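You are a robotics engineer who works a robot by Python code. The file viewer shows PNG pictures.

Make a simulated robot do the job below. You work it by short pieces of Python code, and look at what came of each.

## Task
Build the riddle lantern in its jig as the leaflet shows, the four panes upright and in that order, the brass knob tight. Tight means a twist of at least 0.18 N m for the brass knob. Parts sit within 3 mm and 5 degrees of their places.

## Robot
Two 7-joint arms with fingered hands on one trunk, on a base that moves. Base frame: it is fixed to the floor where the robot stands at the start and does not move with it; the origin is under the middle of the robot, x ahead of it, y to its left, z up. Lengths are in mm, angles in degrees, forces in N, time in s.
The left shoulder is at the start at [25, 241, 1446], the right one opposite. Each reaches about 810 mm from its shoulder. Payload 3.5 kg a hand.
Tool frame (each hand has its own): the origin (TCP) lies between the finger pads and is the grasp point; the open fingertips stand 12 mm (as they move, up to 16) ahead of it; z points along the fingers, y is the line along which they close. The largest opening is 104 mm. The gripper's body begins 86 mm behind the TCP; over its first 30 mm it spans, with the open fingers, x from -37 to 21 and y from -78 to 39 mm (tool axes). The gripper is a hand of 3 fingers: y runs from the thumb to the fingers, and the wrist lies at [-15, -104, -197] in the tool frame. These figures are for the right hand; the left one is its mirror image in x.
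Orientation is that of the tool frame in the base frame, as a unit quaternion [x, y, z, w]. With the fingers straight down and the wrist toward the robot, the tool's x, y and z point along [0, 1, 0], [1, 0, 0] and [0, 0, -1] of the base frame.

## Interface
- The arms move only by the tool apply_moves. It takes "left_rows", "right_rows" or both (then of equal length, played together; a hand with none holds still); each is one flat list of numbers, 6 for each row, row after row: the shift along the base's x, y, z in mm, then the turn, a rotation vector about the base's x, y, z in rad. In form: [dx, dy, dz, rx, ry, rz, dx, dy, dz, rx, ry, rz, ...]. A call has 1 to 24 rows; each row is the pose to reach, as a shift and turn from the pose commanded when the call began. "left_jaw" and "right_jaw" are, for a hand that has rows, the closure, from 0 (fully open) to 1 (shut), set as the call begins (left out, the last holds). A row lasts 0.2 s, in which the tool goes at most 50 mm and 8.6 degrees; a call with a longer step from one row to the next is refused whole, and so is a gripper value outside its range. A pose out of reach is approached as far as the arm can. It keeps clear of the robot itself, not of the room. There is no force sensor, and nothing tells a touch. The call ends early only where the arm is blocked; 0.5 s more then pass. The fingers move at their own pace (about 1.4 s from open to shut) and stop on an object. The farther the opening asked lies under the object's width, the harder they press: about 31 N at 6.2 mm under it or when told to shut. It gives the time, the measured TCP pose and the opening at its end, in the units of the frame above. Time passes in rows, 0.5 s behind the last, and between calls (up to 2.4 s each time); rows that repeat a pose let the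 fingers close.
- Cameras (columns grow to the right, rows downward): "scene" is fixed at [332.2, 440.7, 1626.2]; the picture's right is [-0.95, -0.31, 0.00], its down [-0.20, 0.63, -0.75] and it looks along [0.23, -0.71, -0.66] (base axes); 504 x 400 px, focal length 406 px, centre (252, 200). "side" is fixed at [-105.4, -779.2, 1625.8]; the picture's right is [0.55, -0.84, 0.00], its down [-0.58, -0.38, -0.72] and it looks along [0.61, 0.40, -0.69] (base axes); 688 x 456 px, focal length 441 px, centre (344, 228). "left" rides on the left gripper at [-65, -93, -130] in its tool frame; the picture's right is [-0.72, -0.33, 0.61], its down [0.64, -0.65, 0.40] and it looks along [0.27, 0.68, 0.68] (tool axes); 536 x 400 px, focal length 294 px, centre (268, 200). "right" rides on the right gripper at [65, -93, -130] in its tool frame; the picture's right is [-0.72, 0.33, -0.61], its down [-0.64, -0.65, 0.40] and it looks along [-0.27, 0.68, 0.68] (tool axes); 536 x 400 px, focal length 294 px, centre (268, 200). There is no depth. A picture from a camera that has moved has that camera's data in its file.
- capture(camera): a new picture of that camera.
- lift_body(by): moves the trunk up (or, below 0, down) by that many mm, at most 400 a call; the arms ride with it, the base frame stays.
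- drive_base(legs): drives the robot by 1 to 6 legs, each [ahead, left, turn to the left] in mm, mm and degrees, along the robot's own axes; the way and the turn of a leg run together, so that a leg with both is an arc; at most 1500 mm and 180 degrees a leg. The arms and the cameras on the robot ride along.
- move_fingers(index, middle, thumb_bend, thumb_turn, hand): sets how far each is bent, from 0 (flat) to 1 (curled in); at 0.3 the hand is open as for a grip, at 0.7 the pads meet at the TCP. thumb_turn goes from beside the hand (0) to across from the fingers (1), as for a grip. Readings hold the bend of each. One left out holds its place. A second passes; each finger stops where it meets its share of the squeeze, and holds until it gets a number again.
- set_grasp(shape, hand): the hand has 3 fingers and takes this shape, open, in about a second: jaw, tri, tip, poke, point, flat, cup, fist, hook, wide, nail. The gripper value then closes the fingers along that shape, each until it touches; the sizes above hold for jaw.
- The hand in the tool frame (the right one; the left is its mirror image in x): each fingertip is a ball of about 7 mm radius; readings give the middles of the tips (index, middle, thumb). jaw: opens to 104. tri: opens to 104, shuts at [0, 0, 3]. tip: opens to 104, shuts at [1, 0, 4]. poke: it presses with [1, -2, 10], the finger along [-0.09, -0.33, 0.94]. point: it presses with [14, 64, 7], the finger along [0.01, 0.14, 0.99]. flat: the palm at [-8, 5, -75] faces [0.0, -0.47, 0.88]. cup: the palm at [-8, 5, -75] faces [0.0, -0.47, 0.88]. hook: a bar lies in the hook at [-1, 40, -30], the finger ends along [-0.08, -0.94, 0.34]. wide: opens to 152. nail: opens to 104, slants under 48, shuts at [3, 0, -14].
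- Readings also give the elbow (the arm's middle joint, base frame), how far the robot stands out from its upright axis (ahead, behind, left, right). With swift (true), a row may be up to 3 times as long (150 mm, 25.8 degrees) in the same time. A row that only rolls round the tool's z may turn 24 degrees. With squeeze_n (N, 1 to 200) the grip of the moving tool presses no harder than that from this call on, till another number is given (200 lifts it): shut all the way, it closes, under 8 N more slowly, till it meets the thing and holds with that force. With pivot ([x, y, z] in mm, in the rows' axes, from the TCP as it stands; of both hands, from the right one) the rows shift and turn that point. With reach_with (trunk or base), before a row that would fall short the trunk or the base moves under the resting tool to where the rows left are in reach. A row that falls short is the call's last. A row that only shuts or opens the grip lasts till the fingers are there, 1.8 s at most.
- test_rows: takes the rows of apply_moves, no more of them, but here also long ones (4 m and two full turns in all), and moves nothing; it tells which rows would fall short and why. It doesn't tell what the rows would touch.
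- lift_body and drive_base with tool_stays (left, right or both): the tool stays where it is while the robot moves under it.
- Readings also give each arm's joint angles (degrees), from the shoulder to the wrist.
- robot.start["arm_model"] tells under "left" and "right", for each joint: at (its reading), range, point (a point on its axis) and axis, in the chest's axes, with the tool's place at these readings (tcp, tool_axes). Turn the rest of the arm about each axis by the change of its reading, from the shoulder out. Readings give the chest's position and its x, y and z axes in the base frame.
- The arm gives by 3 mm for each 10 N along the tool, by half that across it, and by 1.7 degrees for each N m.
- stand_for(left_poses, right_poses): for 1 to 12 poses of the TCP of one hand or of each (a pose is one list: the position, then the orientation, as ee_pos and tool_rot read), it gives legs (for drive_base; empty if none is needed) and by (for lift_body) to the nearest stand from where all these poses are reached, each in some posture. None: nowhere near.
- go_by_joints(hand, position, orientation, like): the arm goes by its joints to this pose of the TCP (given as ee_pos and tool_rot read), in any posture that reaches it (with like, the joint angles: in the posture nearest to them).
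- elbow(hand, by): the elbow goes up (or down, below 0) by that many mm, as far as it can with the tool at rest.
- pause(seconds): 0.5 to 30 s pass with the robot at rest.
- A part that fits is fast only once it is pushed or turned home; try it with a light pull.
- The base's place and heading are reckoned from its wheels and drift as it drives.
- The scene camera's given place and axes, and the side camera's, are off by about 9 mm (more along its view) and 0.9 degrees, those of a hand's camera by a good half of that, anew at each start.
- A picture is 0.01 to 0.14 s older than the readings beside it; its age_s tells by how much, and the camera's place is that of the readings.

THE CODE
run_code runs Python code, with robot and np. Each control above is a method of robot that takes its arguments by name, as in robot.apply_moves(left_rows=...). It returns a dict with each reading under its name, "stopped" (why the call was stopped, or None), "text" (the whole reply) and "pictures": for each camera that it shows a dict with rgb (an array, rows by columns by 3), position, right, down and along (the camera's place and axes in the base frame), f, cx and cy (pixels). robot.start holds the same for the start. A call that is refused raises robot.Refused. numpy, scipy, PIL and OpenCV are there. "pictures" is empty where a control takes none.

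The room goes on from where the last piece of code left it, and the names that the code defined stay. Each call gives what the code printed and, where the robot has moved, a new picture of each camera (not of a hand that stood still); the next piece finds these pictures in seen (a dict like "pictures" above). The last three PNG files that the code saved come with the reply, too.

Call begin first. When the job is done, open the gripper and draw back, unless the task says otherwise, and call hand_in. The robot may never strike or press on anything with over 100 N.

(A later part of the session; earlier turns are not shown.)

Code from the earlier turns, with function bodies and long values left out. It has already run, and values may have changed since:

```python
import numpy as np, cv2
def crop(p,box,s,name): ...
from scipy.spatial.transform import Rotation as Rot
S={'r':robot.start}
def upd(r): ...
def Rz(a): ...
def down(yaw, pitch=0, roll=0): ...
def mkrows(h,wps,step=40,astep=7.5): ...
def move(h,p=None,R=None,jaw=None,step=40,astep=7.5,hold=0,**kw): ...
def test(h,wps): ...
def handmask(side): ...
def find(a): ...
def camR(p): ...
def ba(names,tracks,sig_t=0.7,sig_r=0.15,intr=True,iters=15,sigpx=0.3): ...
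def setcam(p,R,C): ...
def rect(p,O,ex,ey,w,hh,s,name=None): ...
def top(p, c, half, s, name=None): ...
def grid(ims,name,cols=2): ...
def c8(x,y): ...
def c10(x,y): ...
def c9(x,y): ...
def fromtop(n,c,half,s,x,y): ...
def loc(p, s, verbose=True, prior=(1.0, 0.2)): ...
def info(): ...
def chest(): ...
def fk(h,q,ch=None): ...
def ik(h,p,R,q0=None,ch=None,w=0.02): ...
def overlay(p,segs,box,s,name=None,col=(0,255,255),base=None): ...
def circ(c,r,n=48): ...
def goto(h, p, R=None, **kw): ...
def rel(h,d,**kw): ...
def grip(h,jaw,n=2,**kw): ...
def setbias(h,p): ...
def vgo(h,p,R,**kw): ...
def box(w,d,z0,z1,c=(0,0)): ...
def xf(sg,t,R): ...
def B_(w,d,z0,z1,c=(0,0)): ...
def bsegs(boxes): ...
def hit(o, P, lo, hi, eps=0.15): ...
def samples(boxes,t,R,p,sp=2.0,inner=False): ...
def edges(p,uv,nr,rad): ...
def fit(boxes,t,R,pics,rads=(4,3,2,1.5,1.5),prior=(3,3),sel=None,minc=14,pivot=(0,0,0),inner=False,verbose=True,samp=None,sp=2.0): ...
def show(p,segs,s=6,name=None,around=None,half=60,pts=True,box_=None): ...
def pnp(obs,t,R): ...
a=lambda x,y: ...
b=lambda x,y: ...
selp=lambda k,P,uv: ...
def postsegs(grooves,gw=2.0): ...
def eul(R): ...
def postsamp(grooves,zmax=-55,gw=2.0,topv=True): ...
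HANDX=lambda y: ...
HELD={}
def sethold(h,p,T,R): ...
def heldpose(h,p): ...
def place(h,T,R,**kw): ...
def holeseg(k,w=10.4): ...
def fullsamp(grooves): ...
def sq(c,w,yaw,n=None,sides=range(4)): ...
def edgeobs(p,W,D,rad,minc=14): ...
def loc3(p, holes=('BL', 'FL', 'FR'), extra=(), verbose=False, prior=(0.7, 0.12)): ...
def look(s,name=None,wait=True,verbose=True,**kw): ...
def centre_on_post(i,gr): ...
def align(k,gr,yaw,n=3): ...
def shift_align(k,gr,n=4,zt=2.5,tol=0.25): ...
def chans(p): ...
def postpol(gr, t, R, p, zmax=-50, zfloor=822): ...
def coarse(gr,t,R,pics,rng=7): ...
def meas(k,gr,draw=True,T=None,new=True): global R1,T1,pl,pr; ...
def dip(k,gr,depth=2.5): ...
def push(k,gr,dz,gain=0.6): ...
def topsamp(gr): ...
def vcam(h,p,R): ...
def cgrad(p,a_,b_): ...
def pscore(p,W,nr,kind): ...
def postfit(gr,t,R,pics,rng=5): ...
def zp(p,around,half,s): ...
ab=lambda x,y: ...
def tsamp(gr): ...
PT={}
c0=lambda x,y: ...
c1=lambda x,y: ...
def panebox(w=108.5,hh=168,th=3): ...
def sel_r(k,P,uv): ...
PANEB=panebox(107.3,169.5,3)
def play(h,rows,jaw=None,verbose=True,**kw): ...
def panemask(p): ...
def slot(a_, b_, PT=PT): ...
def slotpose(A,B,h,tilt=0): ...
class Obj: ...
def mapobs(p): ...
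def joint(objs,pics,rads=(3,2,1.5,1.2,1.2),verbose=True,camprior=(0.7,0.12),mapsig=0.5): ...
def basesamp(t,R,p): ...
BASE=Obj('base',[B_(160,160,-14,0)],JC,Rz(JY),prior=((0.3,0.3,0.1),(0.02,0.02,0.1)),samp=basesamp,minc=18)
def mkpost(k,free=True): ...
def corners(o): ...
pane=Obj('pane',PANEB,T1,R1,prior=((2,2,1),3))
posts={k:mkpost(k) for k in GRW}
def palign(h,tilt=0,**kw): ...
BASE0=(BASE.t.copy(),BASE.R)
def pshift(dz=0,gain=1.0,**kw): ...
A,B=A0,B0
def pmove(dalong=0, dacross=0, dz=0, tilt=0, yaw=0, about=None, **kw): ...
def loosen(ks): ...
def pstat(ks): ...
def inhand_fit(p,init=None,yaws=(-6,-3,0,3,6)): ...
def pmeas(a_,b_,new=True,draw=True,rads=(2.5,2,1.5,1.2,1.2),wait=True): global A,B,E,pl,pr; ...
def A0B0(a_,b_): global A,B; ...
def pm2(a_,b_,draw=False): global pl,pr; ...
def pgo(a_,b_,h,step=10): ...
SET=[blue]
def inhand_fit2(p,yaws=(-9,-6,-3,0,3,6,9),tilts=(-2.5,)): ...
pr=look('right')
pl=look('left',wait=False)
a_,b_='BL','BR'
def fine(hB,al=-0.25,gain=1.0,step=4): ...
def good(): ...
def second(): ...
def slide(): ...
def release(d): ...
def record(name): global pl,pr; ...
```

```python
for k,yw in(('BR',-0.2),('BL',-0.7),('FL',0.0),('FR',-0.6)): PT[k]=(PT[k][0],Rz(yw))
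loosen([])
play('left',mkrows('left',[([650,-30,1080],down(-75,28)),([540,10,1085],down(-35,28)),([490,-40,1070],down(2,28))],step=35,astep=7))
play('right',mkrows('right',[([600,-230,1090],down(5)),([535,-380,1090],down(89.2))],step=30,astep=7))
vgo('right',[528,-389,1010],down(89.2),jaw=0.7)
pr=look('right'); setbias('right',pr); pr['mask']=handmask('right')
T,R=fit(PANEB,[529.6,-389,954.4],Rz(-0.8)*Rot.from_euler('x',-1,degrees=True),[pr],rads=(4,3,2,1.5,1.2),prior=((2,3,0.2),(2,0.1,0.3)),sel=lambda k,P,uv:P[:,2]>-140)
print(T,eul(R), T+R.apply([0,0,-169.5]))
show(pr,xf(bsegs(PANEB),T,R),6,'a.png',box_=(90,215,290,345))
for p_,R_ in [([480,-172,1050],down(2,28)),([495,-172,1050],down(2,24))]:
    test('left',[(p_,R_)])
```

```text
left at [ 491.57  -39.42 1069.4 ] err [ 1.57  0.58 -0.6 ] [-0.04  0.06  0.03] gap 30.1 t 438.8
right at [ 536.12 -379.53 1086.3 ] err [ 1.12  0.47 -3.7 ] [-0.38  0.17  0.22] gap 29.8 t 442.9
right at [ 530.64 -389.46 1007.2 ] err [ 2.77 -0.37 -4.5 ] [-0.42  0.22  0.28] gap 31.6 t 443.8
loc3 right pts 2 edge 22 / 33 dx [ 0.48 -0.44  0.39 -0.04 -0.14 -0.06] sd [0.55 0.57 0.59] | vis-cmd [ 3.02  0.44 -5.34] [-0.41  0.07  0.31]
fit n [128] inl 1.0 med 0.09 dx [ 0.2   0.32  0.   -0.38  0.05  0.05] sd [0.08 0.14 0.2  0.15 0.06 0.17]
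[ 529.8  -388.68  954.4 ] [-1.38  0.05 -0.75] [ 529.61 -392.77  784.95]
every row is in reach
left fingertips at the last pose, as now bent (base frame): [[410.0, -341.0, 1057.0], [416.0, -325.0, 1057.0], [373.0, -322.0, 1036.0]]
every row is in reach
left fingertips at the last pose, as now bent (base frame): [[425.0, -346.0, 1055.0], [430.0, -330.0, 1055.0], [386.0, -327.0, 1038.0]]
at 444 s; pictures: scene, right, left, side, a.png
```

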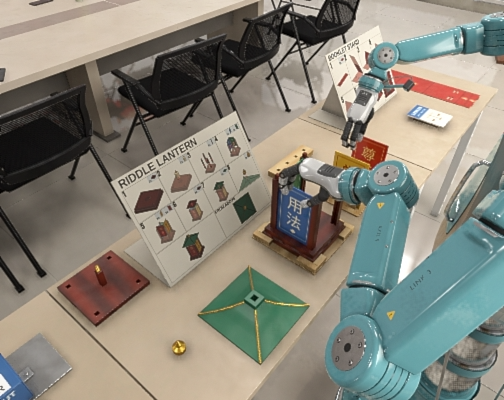

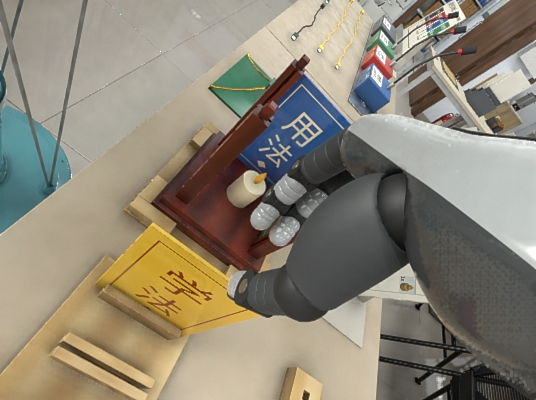

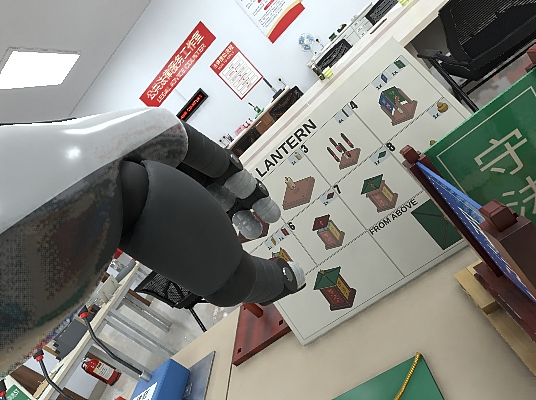

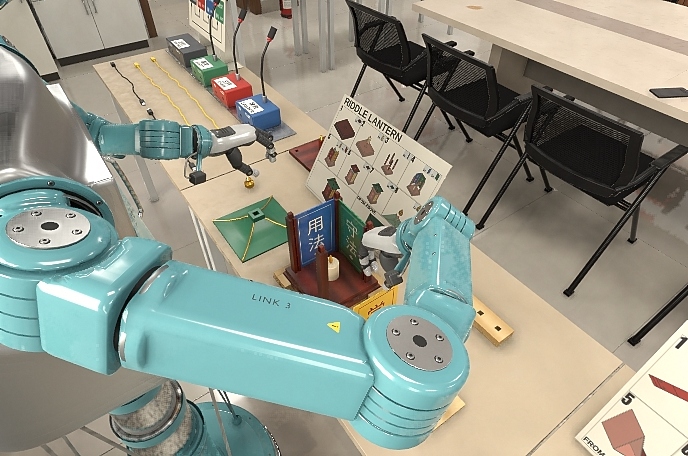

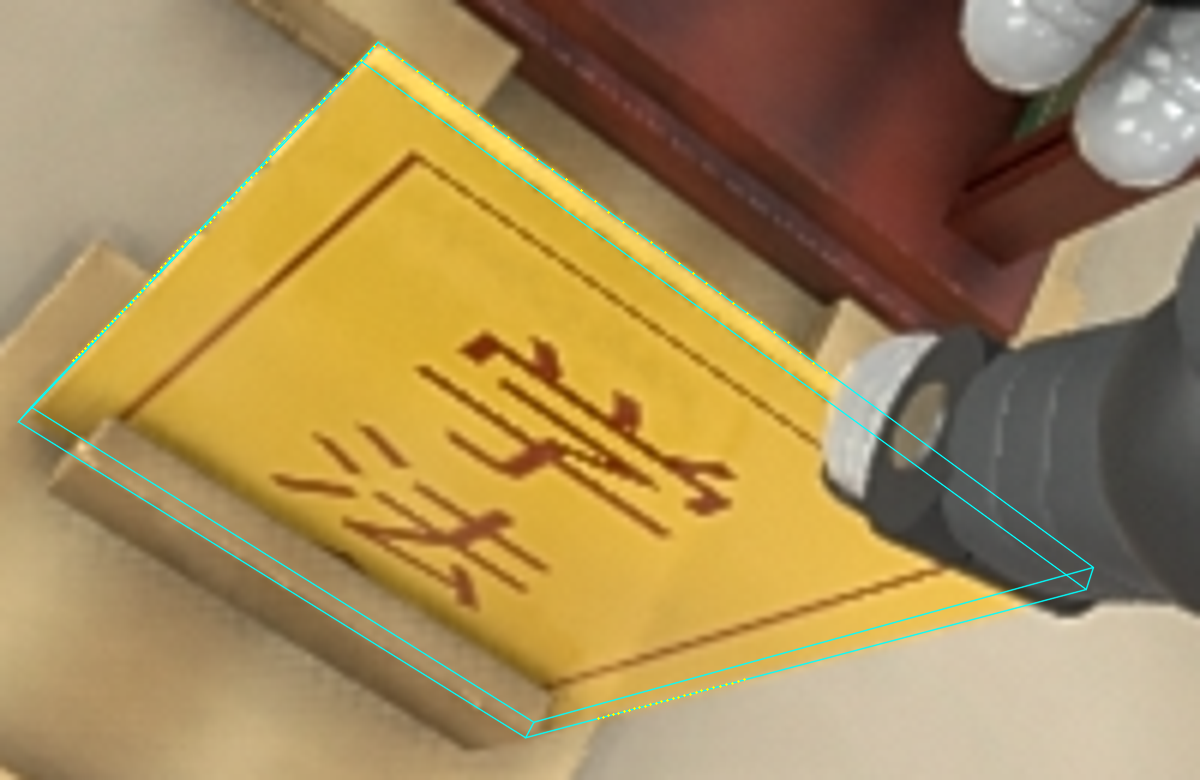

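```python
def takepane(u,v):
    vgo('right',[u,v,975],down(89.2),step=20)
    vgo('right',[u,v,941],down(89.2),step=10)
    grip('right',0.85,n=2); grip('right',1.0,n=5,squeeze_n=25)
    rel('right',[0,0,40],step=6); rel('right',[0,0,230],step=25)
takepane(529.3,-389.3)
move('right',[551,-262,1213],down(89.2),step=25)
move('left',[480,-168,1052],down(2,27),step=30)
pr=look('right'); panemask(pr); pl=look('left',wait=False); panemask(pl)
T,R,sc=inhand_fit2(pr); print(T,eul(R),sc); pane.t,pane.R=T,R; sethold('right',pr,T,R); print(HELD['right'][0], pl['position'])
show(pr,xf(bsegs(PANEB),T,R),4,'a.png',box_=(90,150,370,360),pts=False)
```

```text
right at [ 529.32 -389.95  976.4 ] err [ 3.05 -0.21 -3.94] [-0.37 -0.16  0.19] gap 31.6 t 445.2
right at [ 528.63 -390.95  941.  ] err [ 2.35 -1.21 -5.34] [-0.28 -0.02  0.19] gap 31.6 t 446.4
right at [ 528.79 -391.11  941.2 ] err [ 2.52 -1.37 -5.14] [-0.28 -0.02  0.19] gap 14.2 t 448.0
tips [[5.8, 14.3, 3.8], [-10.3, 14.7, 2.7], [0.0, -14.3, 3.6]] [0.65, 0.65, 0.65, 1.0]
right at [ 528.91 -390.85  941.3 ] err [ 2.63 -1.11 -5.04] [-0.28 -0.02  0.08] gap 0.1 t 449.7
tips [[7.1, 6.0, 4.6], [-10.0, 6.9, 2.5], [-0.6, -5.5, 2.6]] [0.7, 0.7, 0.7, 1.0]
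right at [ 527.36 -390.68  982.3 ] err [ 1.08 -0.94 -4.04] [-0.28 -0.02  0.19] gap 0.1 t 451.4
right at [ 526.72 -390.7  1211.6 ] err [ 0.45 -0.96 -4.74] [-0.17 -0.    0.19] gap 0.1 t 453.7
right at [ 550.77 -263.44 1208.7 ] err [-0.23 -1.44 -4.3 ] [-0.13  0.09  0.47] gap 0.1 t 455.4
left at [ 480.35 -167.04 1052.5 ] err [0.35 0.96 0.5 ] [ 0.01  0.25 -0.33] gap 30.1 t 456.9
loc3 right pts 30 edge 12 / 18 dx [ 0.27 -0.09  0.41  0.03 -0.09 -0.04] sd [0.58 0.57 0.4 ] | vis-cmd [-0.22 -0.37 -3.74] [-0.17 -0.04  0.46]
loc3 left pts 119 edge 12 / 34 dx [-0.13 -0.52 -1.56 -0.06 -0.05  0.05] sd [0.37 0.18 0.19] | vis-cmd [0.71 1.26 0.56] [-0.1   0.15 -0.39]
[ 550.72 -261.93 1222.69] [-3.35 -0.15  1.53] 203
[  0.04   0.4  -13.43] [ 335.74 -231.32 1121.11]
at 457 s; pictures: scene, right, left, side, a.png
```

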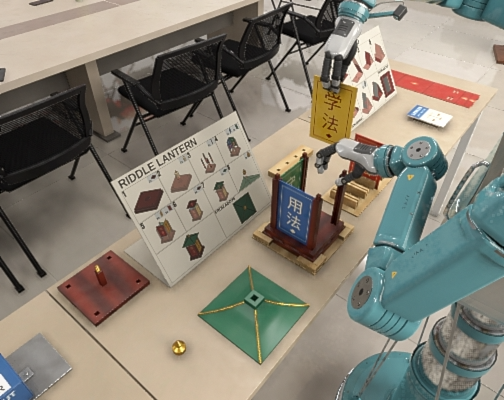

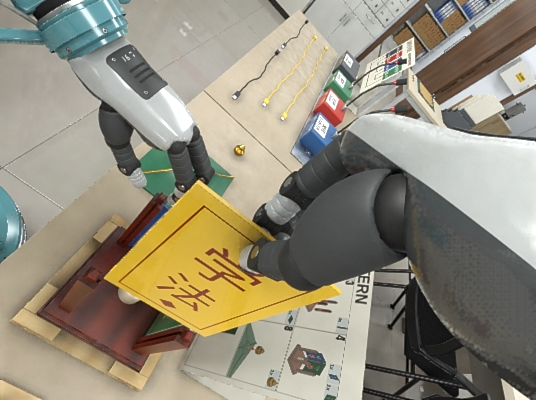

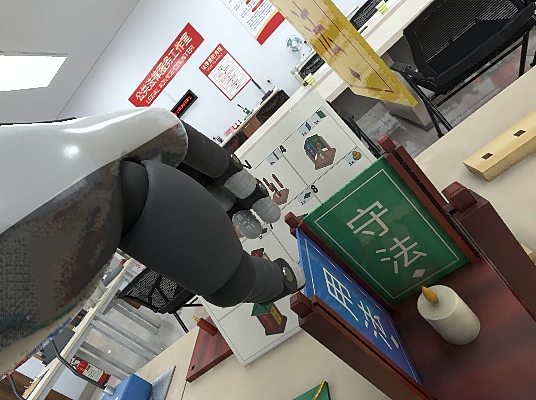

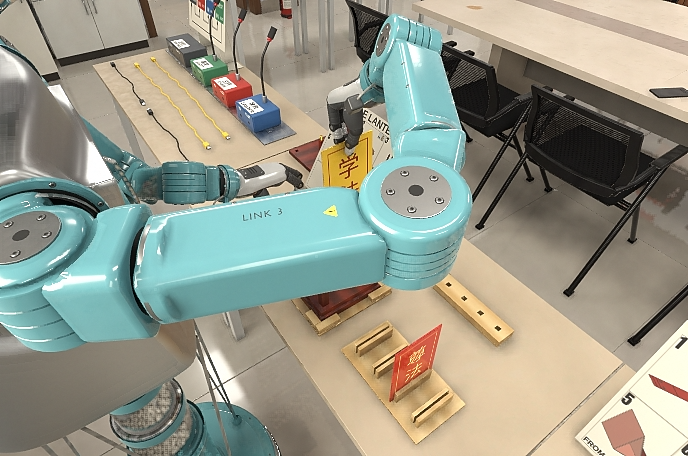

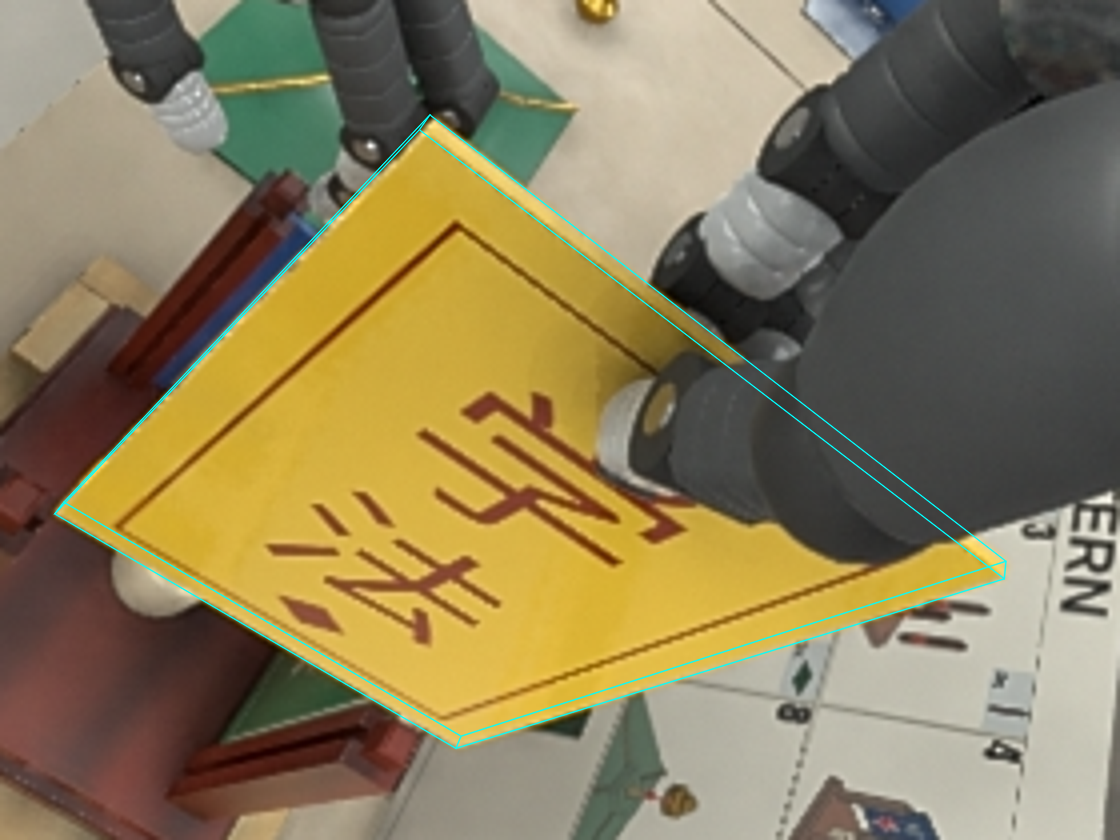

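```python
a_,b_='FR','BR'
loosen([])
A0B0(a_,b_); palign(24,2.2,step=15,astep=1.5)
pm2(a_,b_)
fine(17); pm2(a_,b_,draw=True)
```

```text
FR [ 3.23  0.74 26.19] BR [ 3.17  0.63 22.39] ang [-0.36  2.03 -0.06] | inhand [ -1.07  -9.07 156.28] | vis-cmd [ 1.76  0.65 -2.92]
   posts {'FR': [-0.27, -0.23, 0.01], 'BR': [-0.11, -0.14, 0.03]}
base/r:8(0.19) pane/r:241(0.20) BR/r:376(0.12) FR/r:124(0.13) FL/r:355(0.13) blue/r:9(0.20) green/r:20(0.33) pane/l:183(0.10) BR/l:327(0.21) BL/l:239(0.12) FR/l:312(0.37) FL/l:308(0.09) blue/l:84(0.23) green/l:93(0.53)
FR [ 4.26  1.26 19.74] BR [ 4.16 -3.11 18.2 ] ang [-0.45  0.83 -2.33] | inhand [ -5.05  -9.   156.31] | vis-cmd [ 2.54 -0.19 -2.66]
   posts {'FR': [-0.08, -0.18, 0.03], 'BR': [0.05, -0.13, 0.04]}
at 461 s; pictures: scene, right, side, a.png
```

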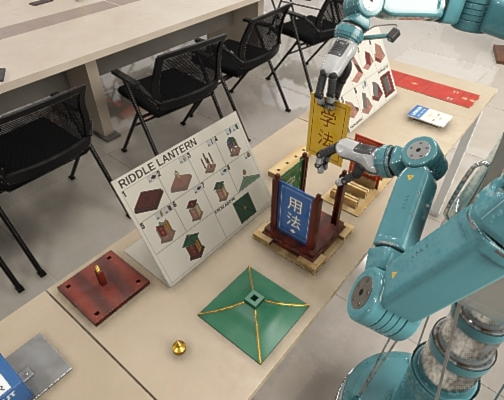

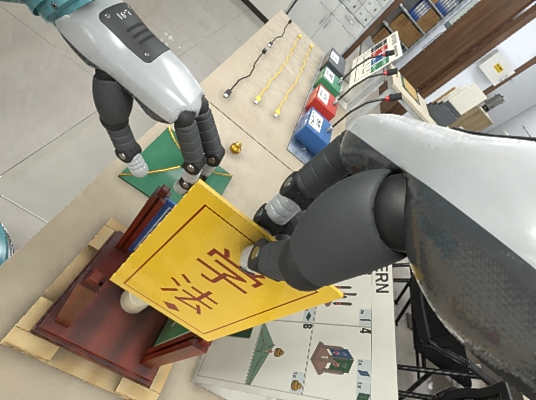

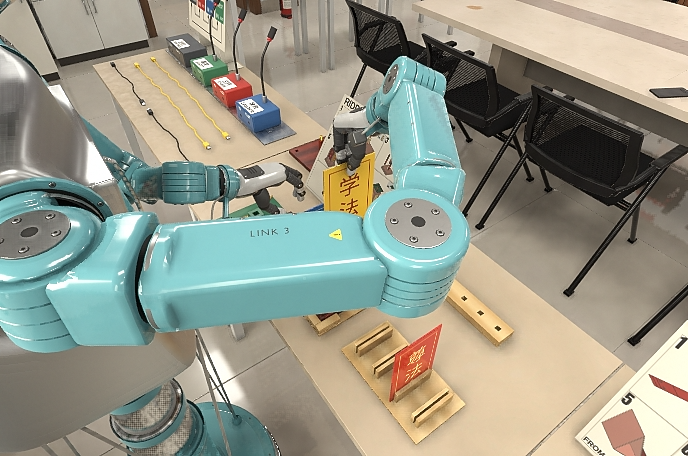

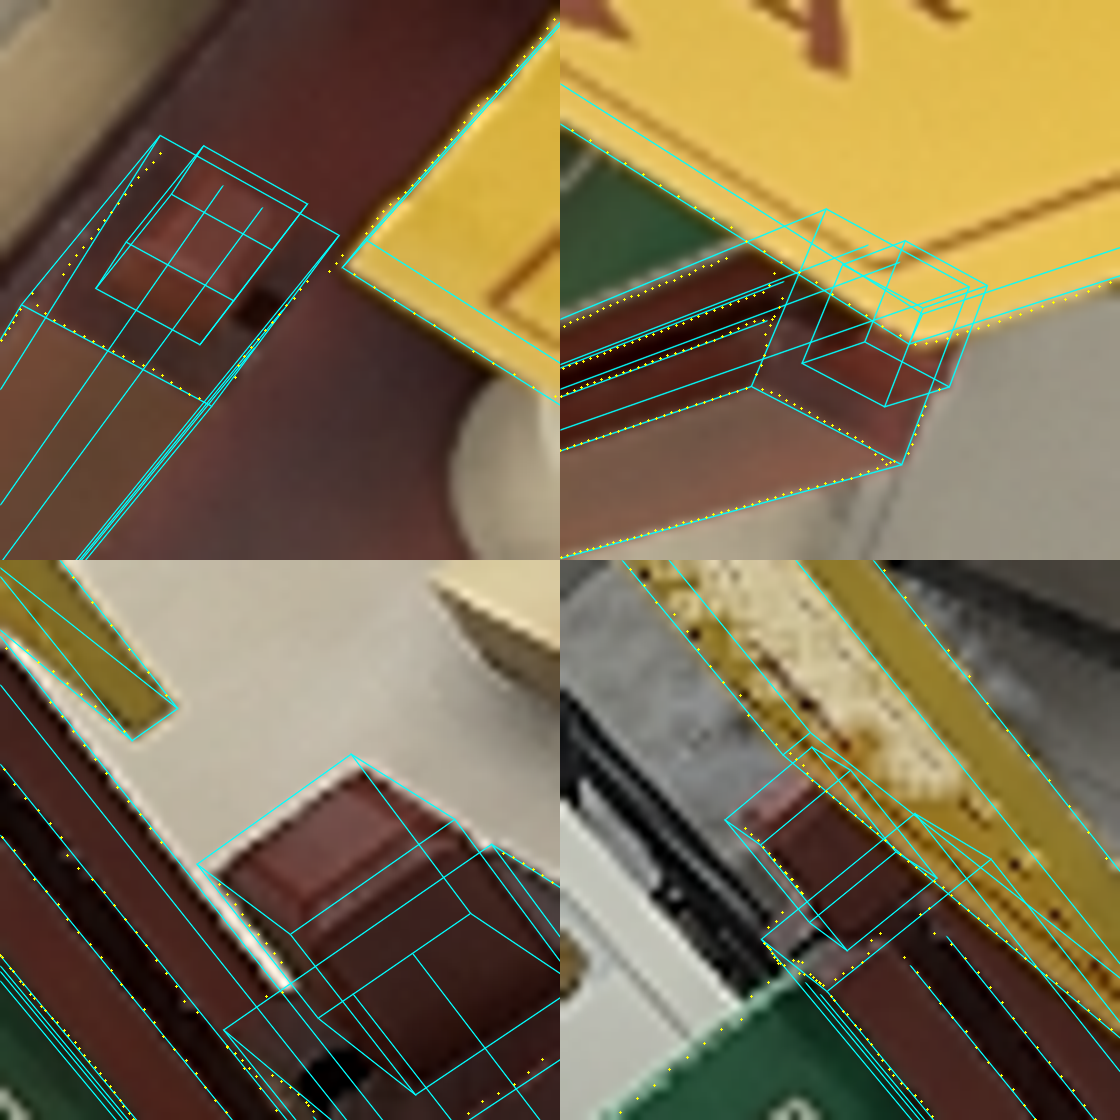

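```python
sethold('right',pr,pane.t,pane.R)
for i in range(3):
    r=upd(robot.pause(seconds=3)); print(r['right_fingertips'],r['right_bend'])
    pm2(a_,b_); sethold('right',pr,pane.t,pane.R)
sg=np.concatenate([o.world() for o in [pane]+list(posts.values())+SET])
show(pl,sg,5,'a.png',box_=(270,100,536,340))
```

```text
[[5.1, 5.4, 3.5], [-12.1, 6.3, 3.7], [-0.6, -4.5, 3.4]] [0.7, 0.7, 0.7, 1.0]
FR [ 4.39  0.83 19.82] BR [ 4.31 -3.04 18.32] ang [-0.54  0.8  -2.07] | inhand [ -5.22  -9.23 156.15] | vis-cmd [ 2.55 -0.05 -2.7 ]
   posts {'FR': [-0.04, -0.13, 0.03], 'BR': [0.09, -0.09, 0.05]}
[[7.2, 5.6, 3.7], [-10.8, 8.0, 3.3], [-0.2, -6.3, 3.0]] [0.7, 0.7, 0.7, 1.0]
FR [ 1.31  0.29 20.3 ] BR [ 1.16 -3.99 16.61] ang [-0.9   1.97 -2.29] | inhand [ -2.25  -9.97 156.77] | vis-cmd [ 2.35 -0.55 -2.78]
   posts {'FR': [-0.07, -0.19, 0.01], 'BR': [0.1, -0.13, 0.03]}
[[7.2, 5.6, 3.7], [-11.4, 7.4, 3.2], [-0.1, -6.3, 3.2]] [0.7, 0.7, 0.7, 1.0]
FR [-0.06  1.21 20.58] BR [-0.29 -4.39 16.35] ang [-0.96  2.26 -2.99] | inhand [ -0.79  -9.76 156.77] | vis-cmd [ 2.39 -0.57 -2.83]
   posts {'FR': [-0.05, -0.15, 0.02], 'BR': [0.07, -0.09, 0.04]}
at 471 s; pictures: scene, side, a.png
```

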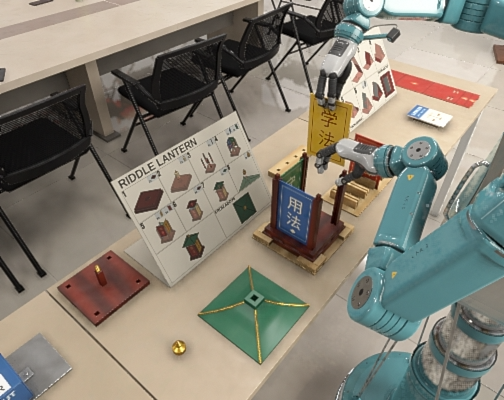

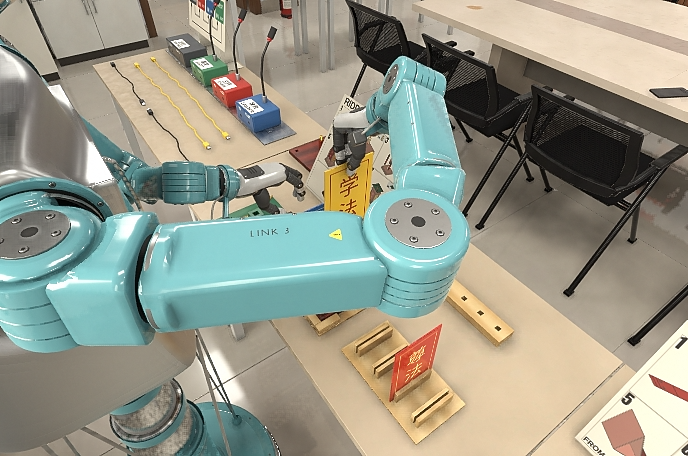

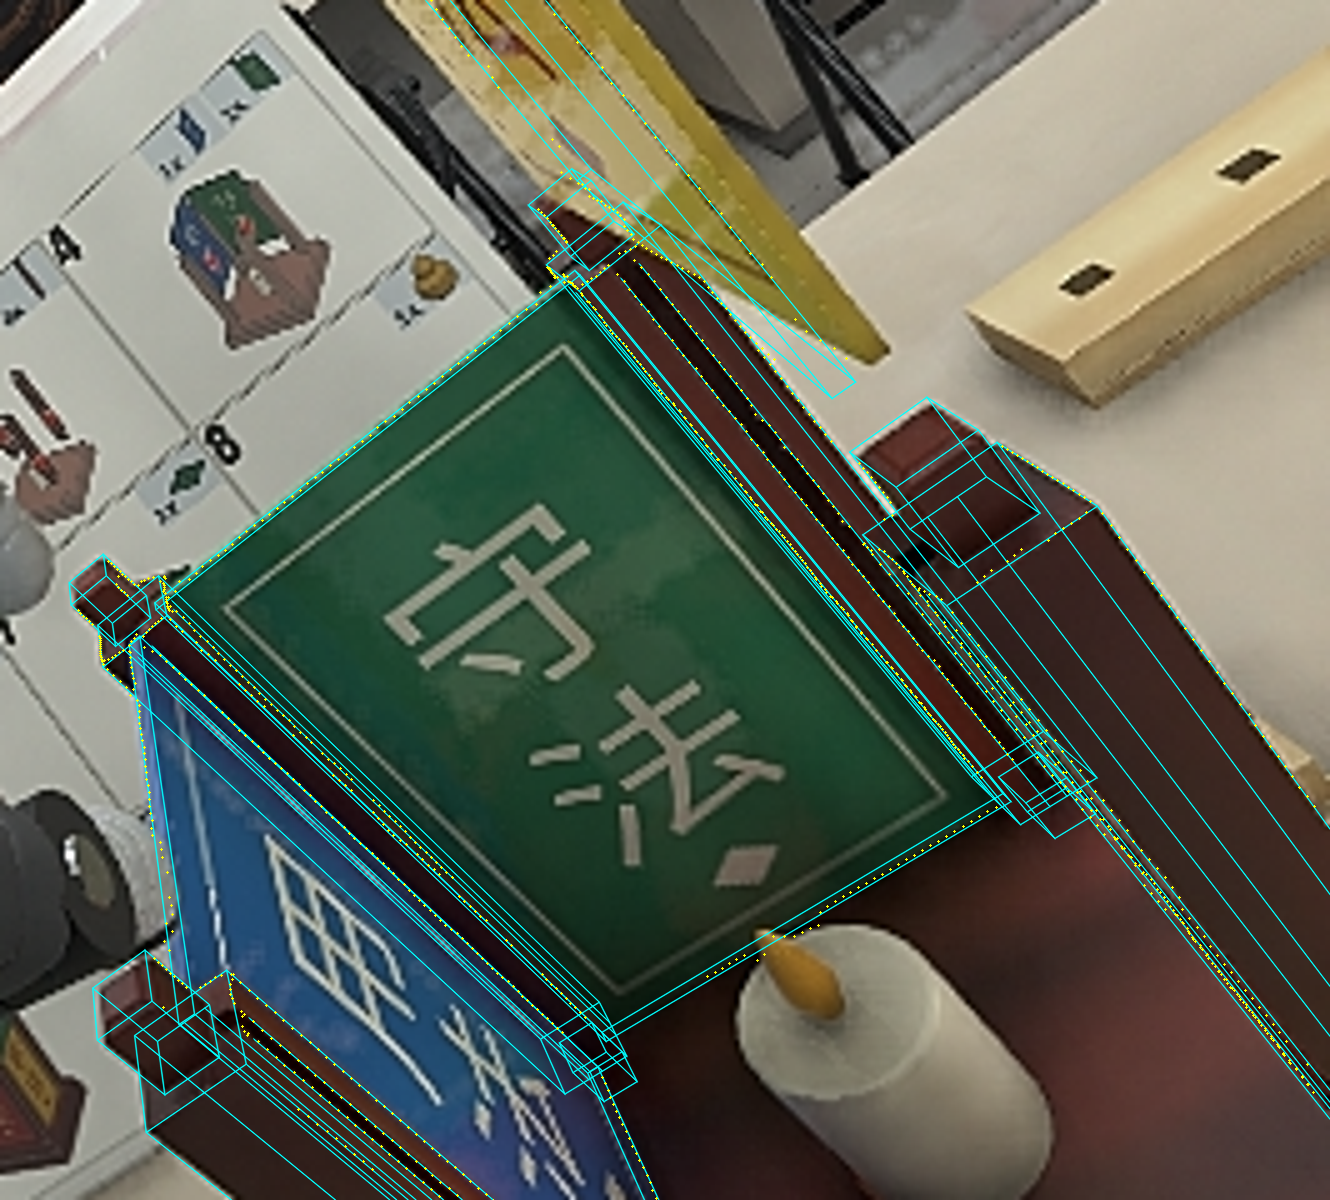

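```python
rel('right',[0,0,10],step=5)
def pm3(a_,b_,draw=False):
    global pr,pl
    pr=look('right',verbose=False);pl=look('left',wait=False,verbose=False);panemask(pr);panemask(pl)
    pane.t,pane.R,sc=inhand_fit2(pr,tilts=(-2,-5))
    pmeas(a_,b_,new=False,draw=draw); print('   sc',sc,'tips',S['r']['right_fingertips'],S['r']['clock']); sethold('right',pr,pane.t,pane.R); return E
for i in range(3):
    pm3(a_,b_,draw=(i==2)); 
    if i<2: upd(robot.pause(seconds=4))
```

```text
right at [ 555.63 -263.02 1173.8 ] err [ 2.11 -0.7  -3.65] [-0.24 -0.19  0.18] gap 0.1 t 471.8
FR [-0.26 -3.83 30.52] BR [-0.46  0.99 26.24] ang [-0.4   2.28  2.57] | inhand [ -0.44  -9.73 156.27] | vis-cmd [ 2.62 -0.03 -3.43]
   sc 197 tips [[7.2, 5.6, 3.7], [-11.4, 7.4, 3.2], [-0.1, -6.3, 3.2]] 472.3
FR [-0.75 -2.87 31.24] BR [-0.89  0.4  26.82] ang [-0.3   2.36  1.75] | inhand [  0.03  -9.54 156.36] | vis-cmd [ 2.48 -0.09 -2.73]
   sc 185 tips [[7.2, 5.6, 3.7], [-11.4, 7.4, 3.2], [0.7, -6.3, 3.0]] 476.8
base/r:8(0.27) pane/r:242(0.15) BR/r:384(0.12) FR/r:116(0.14) FL/r:351(0.19) blue/r:5(0.22) green/r:22(0.25) pane/l:174(0.19) BR/l:347(0.20) BL/l:254(0.12) FR/l:312(0.35) FL/l:309(0.09) blue/l:85(0.24) green/l:91(0.48)
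FR [-0.76 -2.82 31.26] BR [-0.9   0.41 26.81] ang [-0.3   2.37  1.73] | inhand [  0.04  -9.53 156.37] | vis-cmd [ 2.47 -0.12 -2.71]
   sc 188 tips [[7.2, 5.6, 3.7], [-11.4, 7.4, 3.2], [0.7, -6.3, 3.0]] 481.3
at 481 s; pictures: scene, right, side, a.png
```

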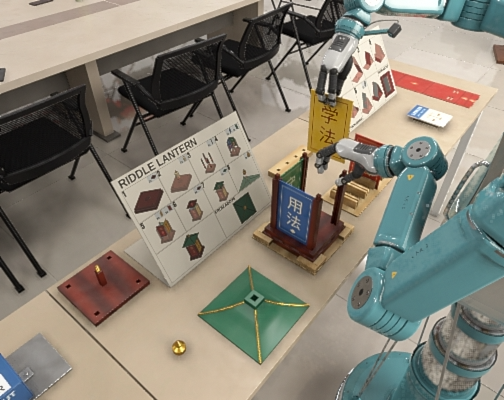

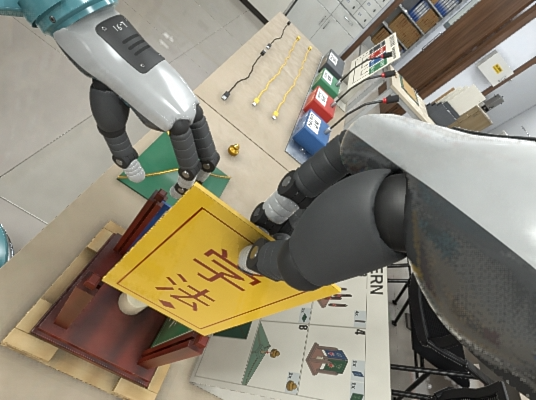

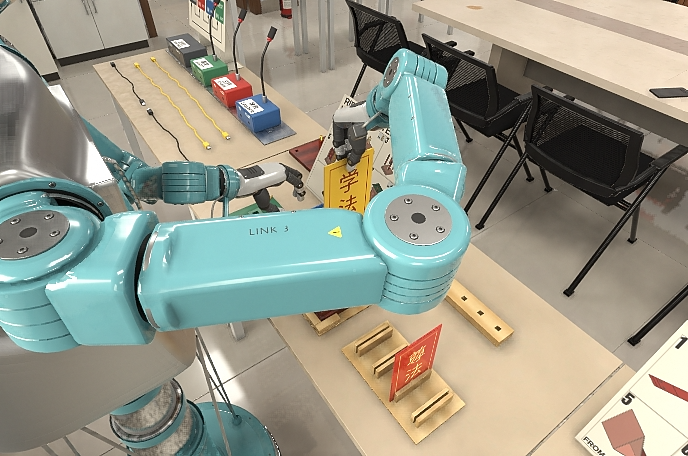

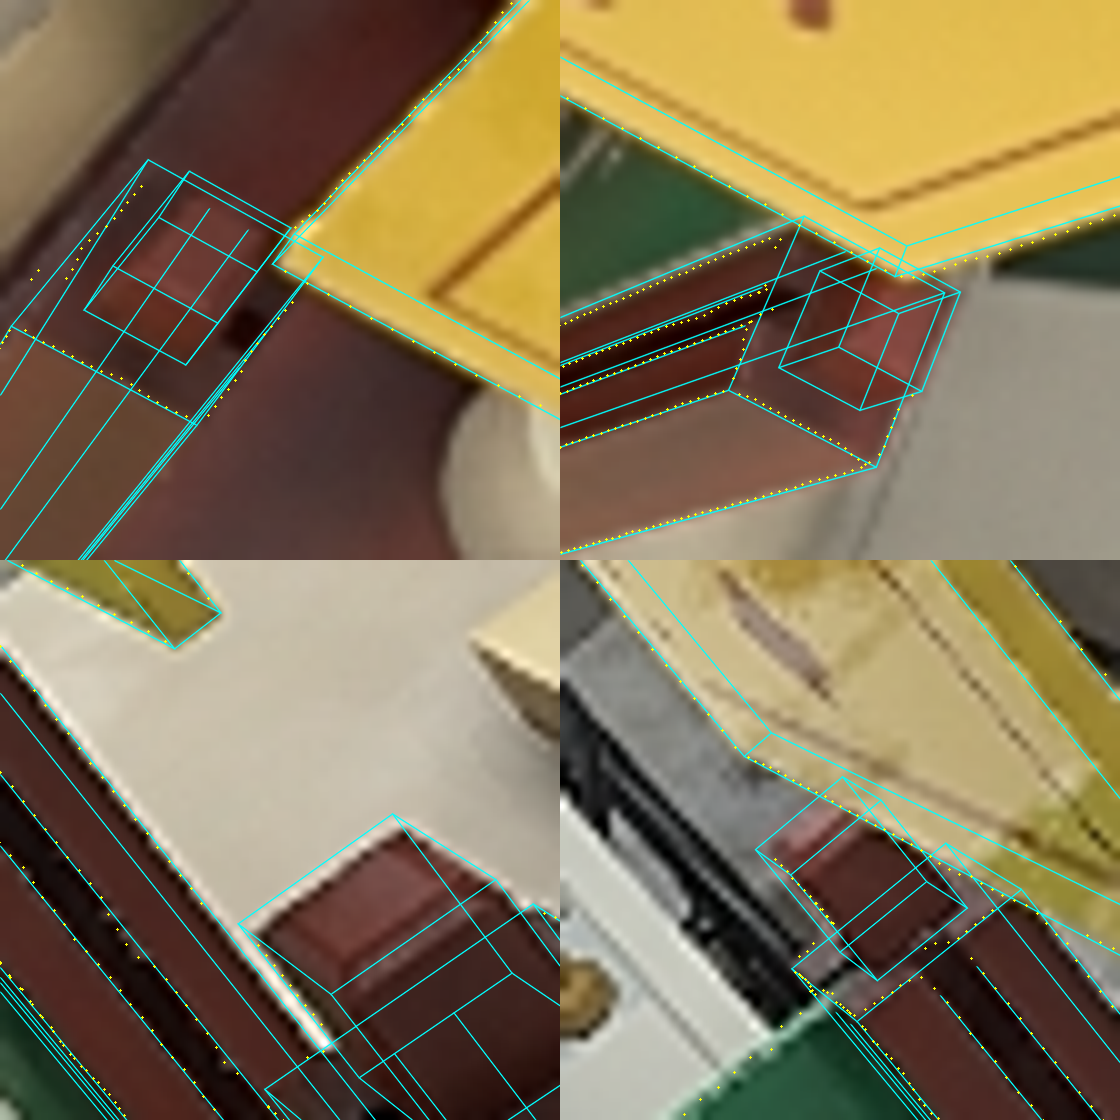

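```python
def approach():
    for it in range(5):
        fine(17); pm2(a_,b_)
        if abs(E[:,0].mean()+0.25)<0.6 and np.abs(E[:,1]).max()<0.9: break
    else: raise RuntimeError('no settle')
    fine(2.5); pm2(a_,b_)
    for it in range(5):
        if abs(E[1,1])<0.25 and abs(E[0,1])<0.8 and -0.7<E[:,0].mean()<0.25: break
        fine(2.5,gain=0.8); pm2(a_,b_)
def gview(g=0.55,half=24,s=12):
    sg=np.concatenate([o.world() for o in(pane,posts[a_],posts[b_])]); ims=[]
    for p in(pr,pl):
        q=dict(p); q['rgb']=(255*(p['rgb']/255.)**g).astype(np.uint8)
        for X in(A,B): ims.append(show(q,sg,s,around=X+[0,0,4],half=half,pts=False))
    grid(ims,'a.png',2)
approach(); gview()
```

```text
FR [ 1.63  1.5  20.6 ] BR [ 1.55 -1.47 17.59] ang [-0.24  1.61 -1.59] | inhand [ -2.55  -9.01 156.37] | vis-cmd [ 1.9  -0.32 -2.76]
   posts {'FR': [-0.03, -0.13, 0.02], 'BR': [0.02, -0.08, 0.03]}
FR [-0.39  0.79 19.1 ] BR [-0.43  0.1  16.21] ang [-0.2   1.54 -0.37] | inhand [ -2.3   -8.99 156.35] | vis-cmd [ 1.24 -0.01 -3.63]
   posts {'FR': [-0.37, -0.14, 0.02], 'BR': [-0.28, -0.1, 0.03]}
FR [ 0.11 -0.16  6.9 ] BR [0.07 0.15 3.84] ang [-0.24  1.63  0.17] | inhand [ -2.37  -8.92 156.5 ] | vis-cmd [ 2.01 -0.03 -2.06]
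   posts {'FR': [-0.17, -0.2, 0.02], 'BR': [-0.05, -0.12, 0.04]}
at 486 s; pictures: scene, right, side, a.png
```

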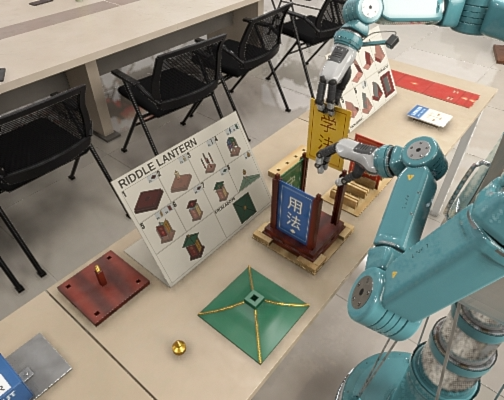

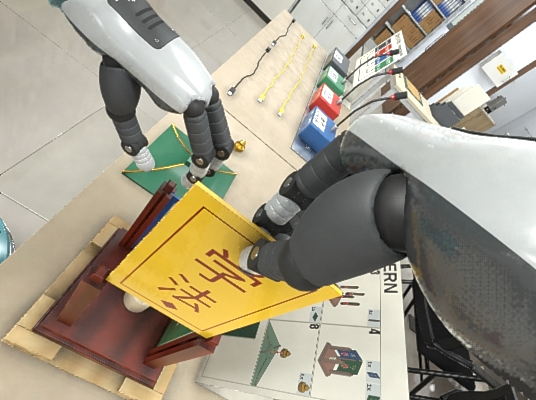

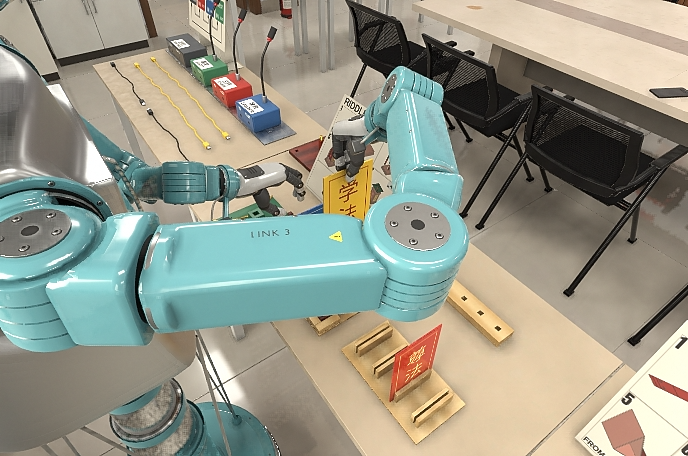

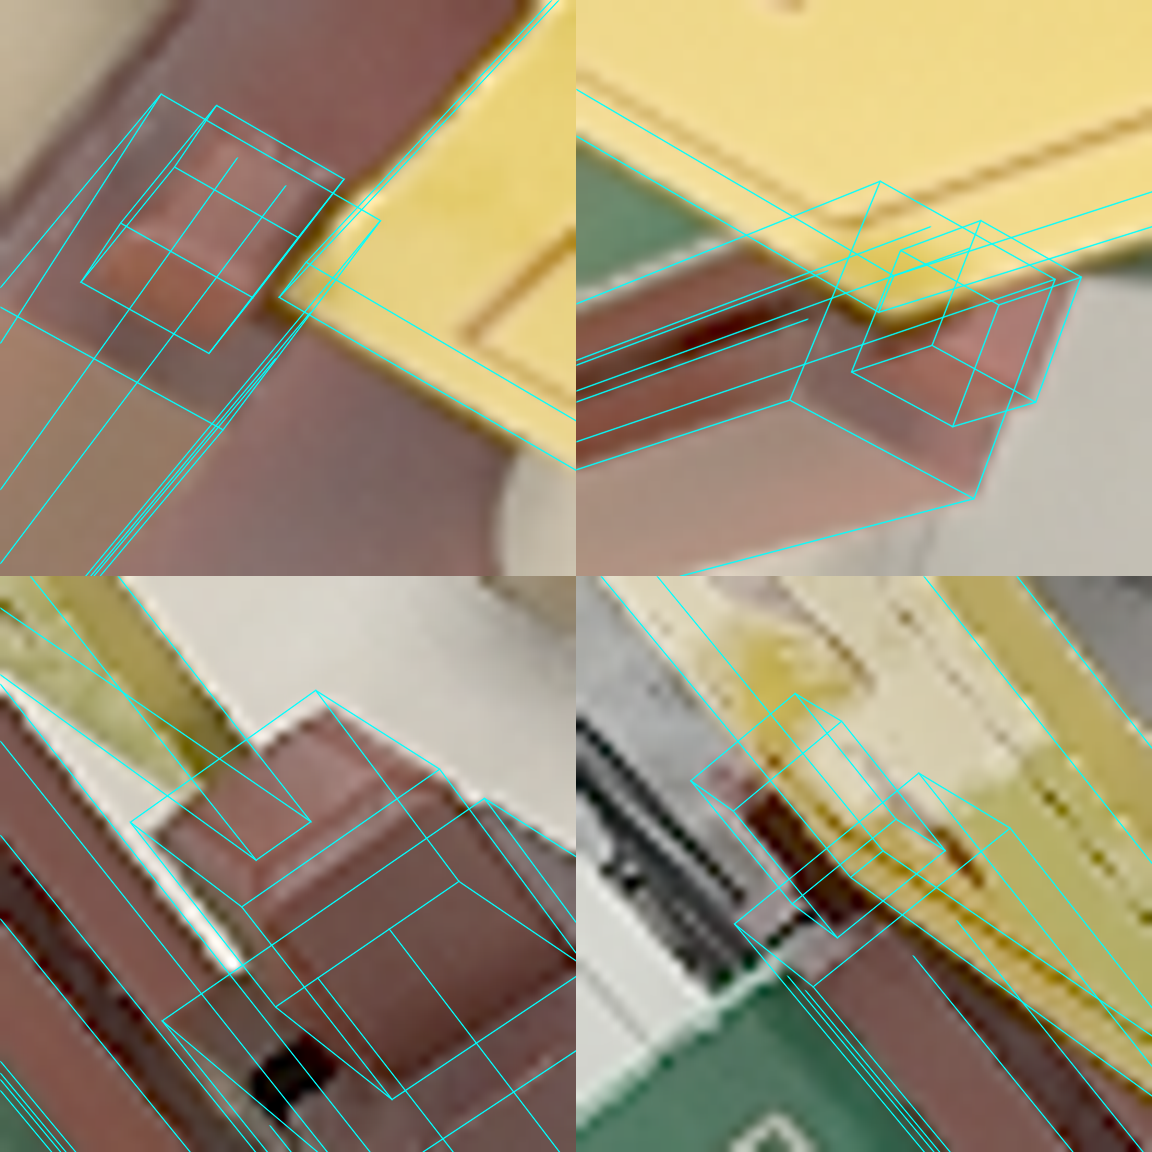

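```python
pmove(0,0,-5.5,step=1.5); loosen([b_]); pm2(a_,b_); gview()
```

```text
FR [0.96 0.68 0.81] BR [ 0.94  0.38 -1.34] ang [-0.19  1.15 -0.16] | inhand [ -4.26  -8.73 156.46] | vis-cmd [ 1.49  0.36 -2.15]
   posts {'FR': [-0.29, -0.18, -0.01], 'BR': [1.3, -0.08, 0.04]}
at 488 s; pictures: scene, right, side, a.png
```

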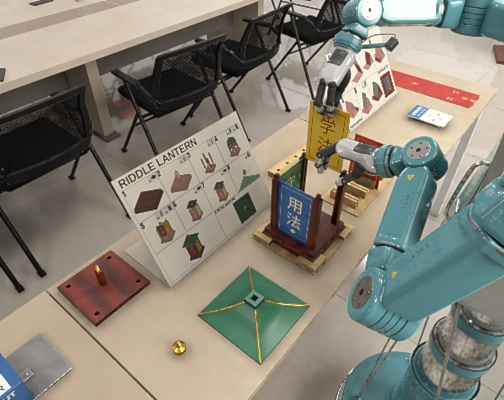

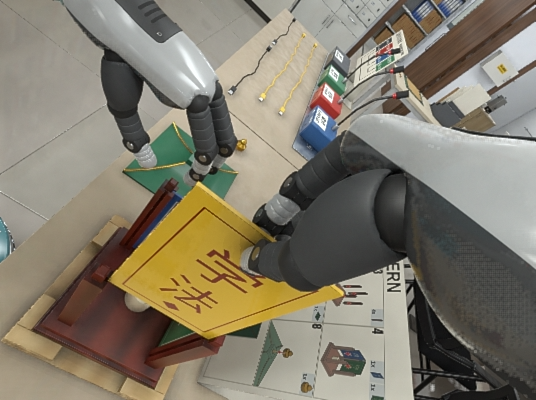

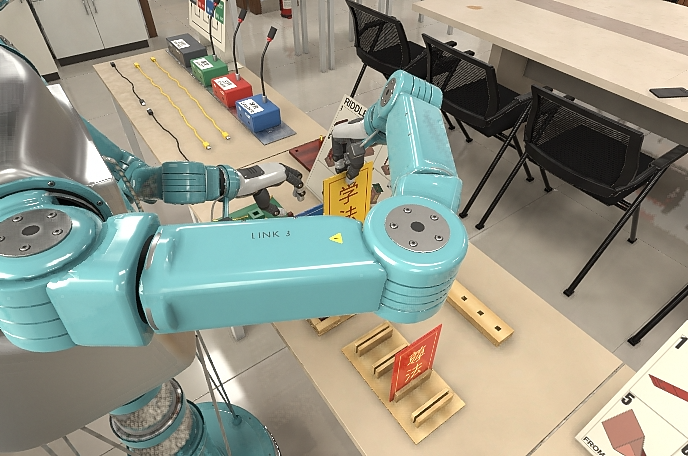

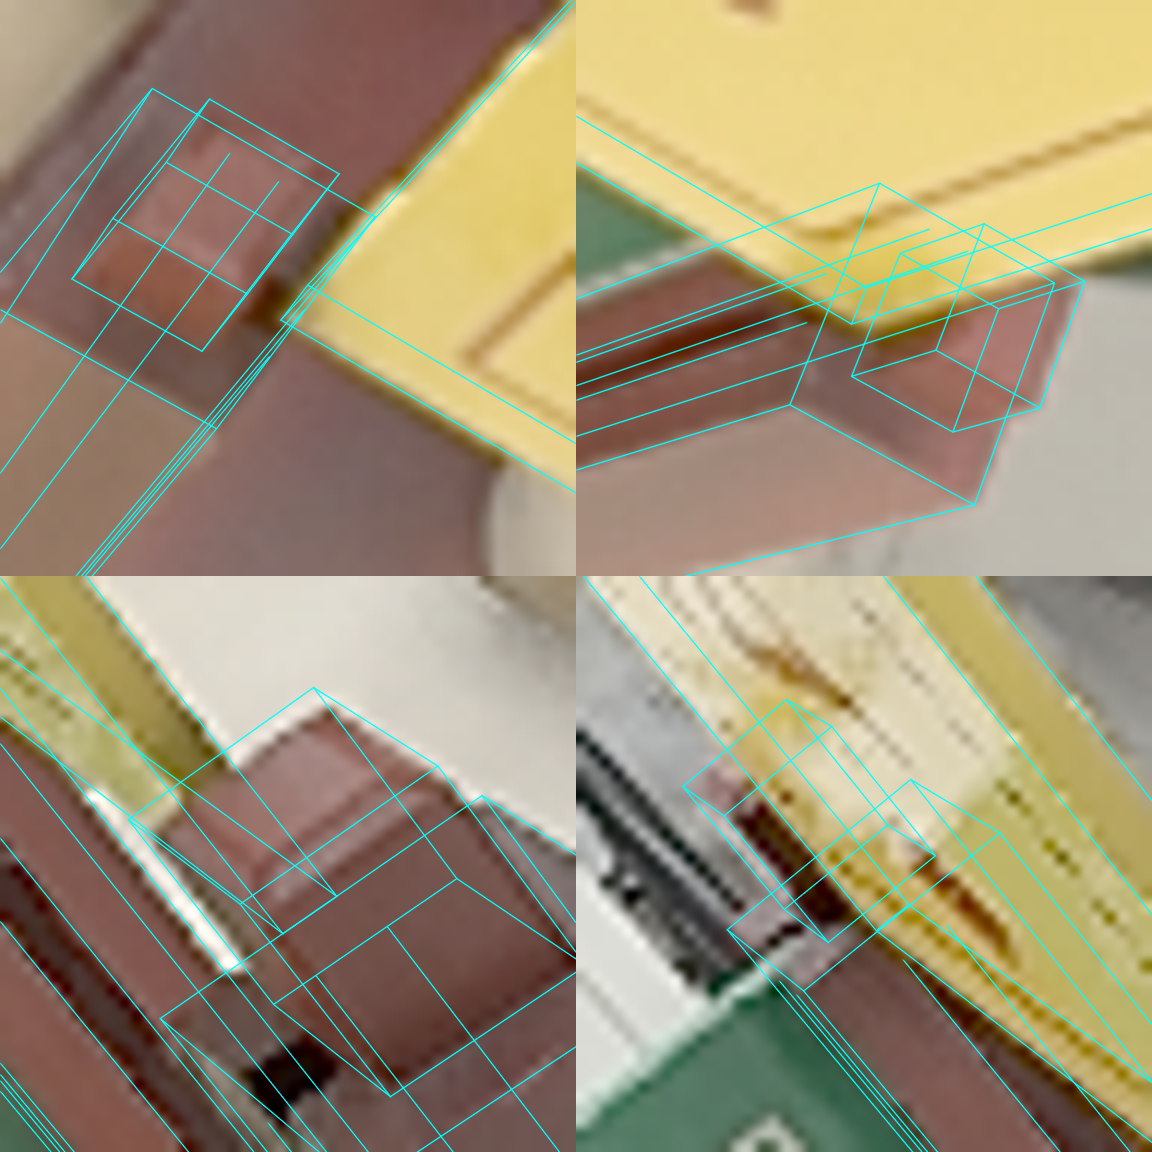

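```python
pmove(-0.8,-0.4,0.3,tilt=0.9,about=0,step=1.5); pm2(a_,b_); gview()
```

```text
FR [ 0.68 -1.17  1.34] BR [ 0.6  -0.44 -2.58] ang [-0.21  2.09  0.39] | inhand [ -4.43  -8.31 156.19] | vis-cmd [ 2.02 -0.84 -2.28]
   posts {'FR': [-0.36, -0.2, 0.0], 'BR': [0.85, -1.0, 0.03]}
at 489 s; pictures: scene, side, a.png
```

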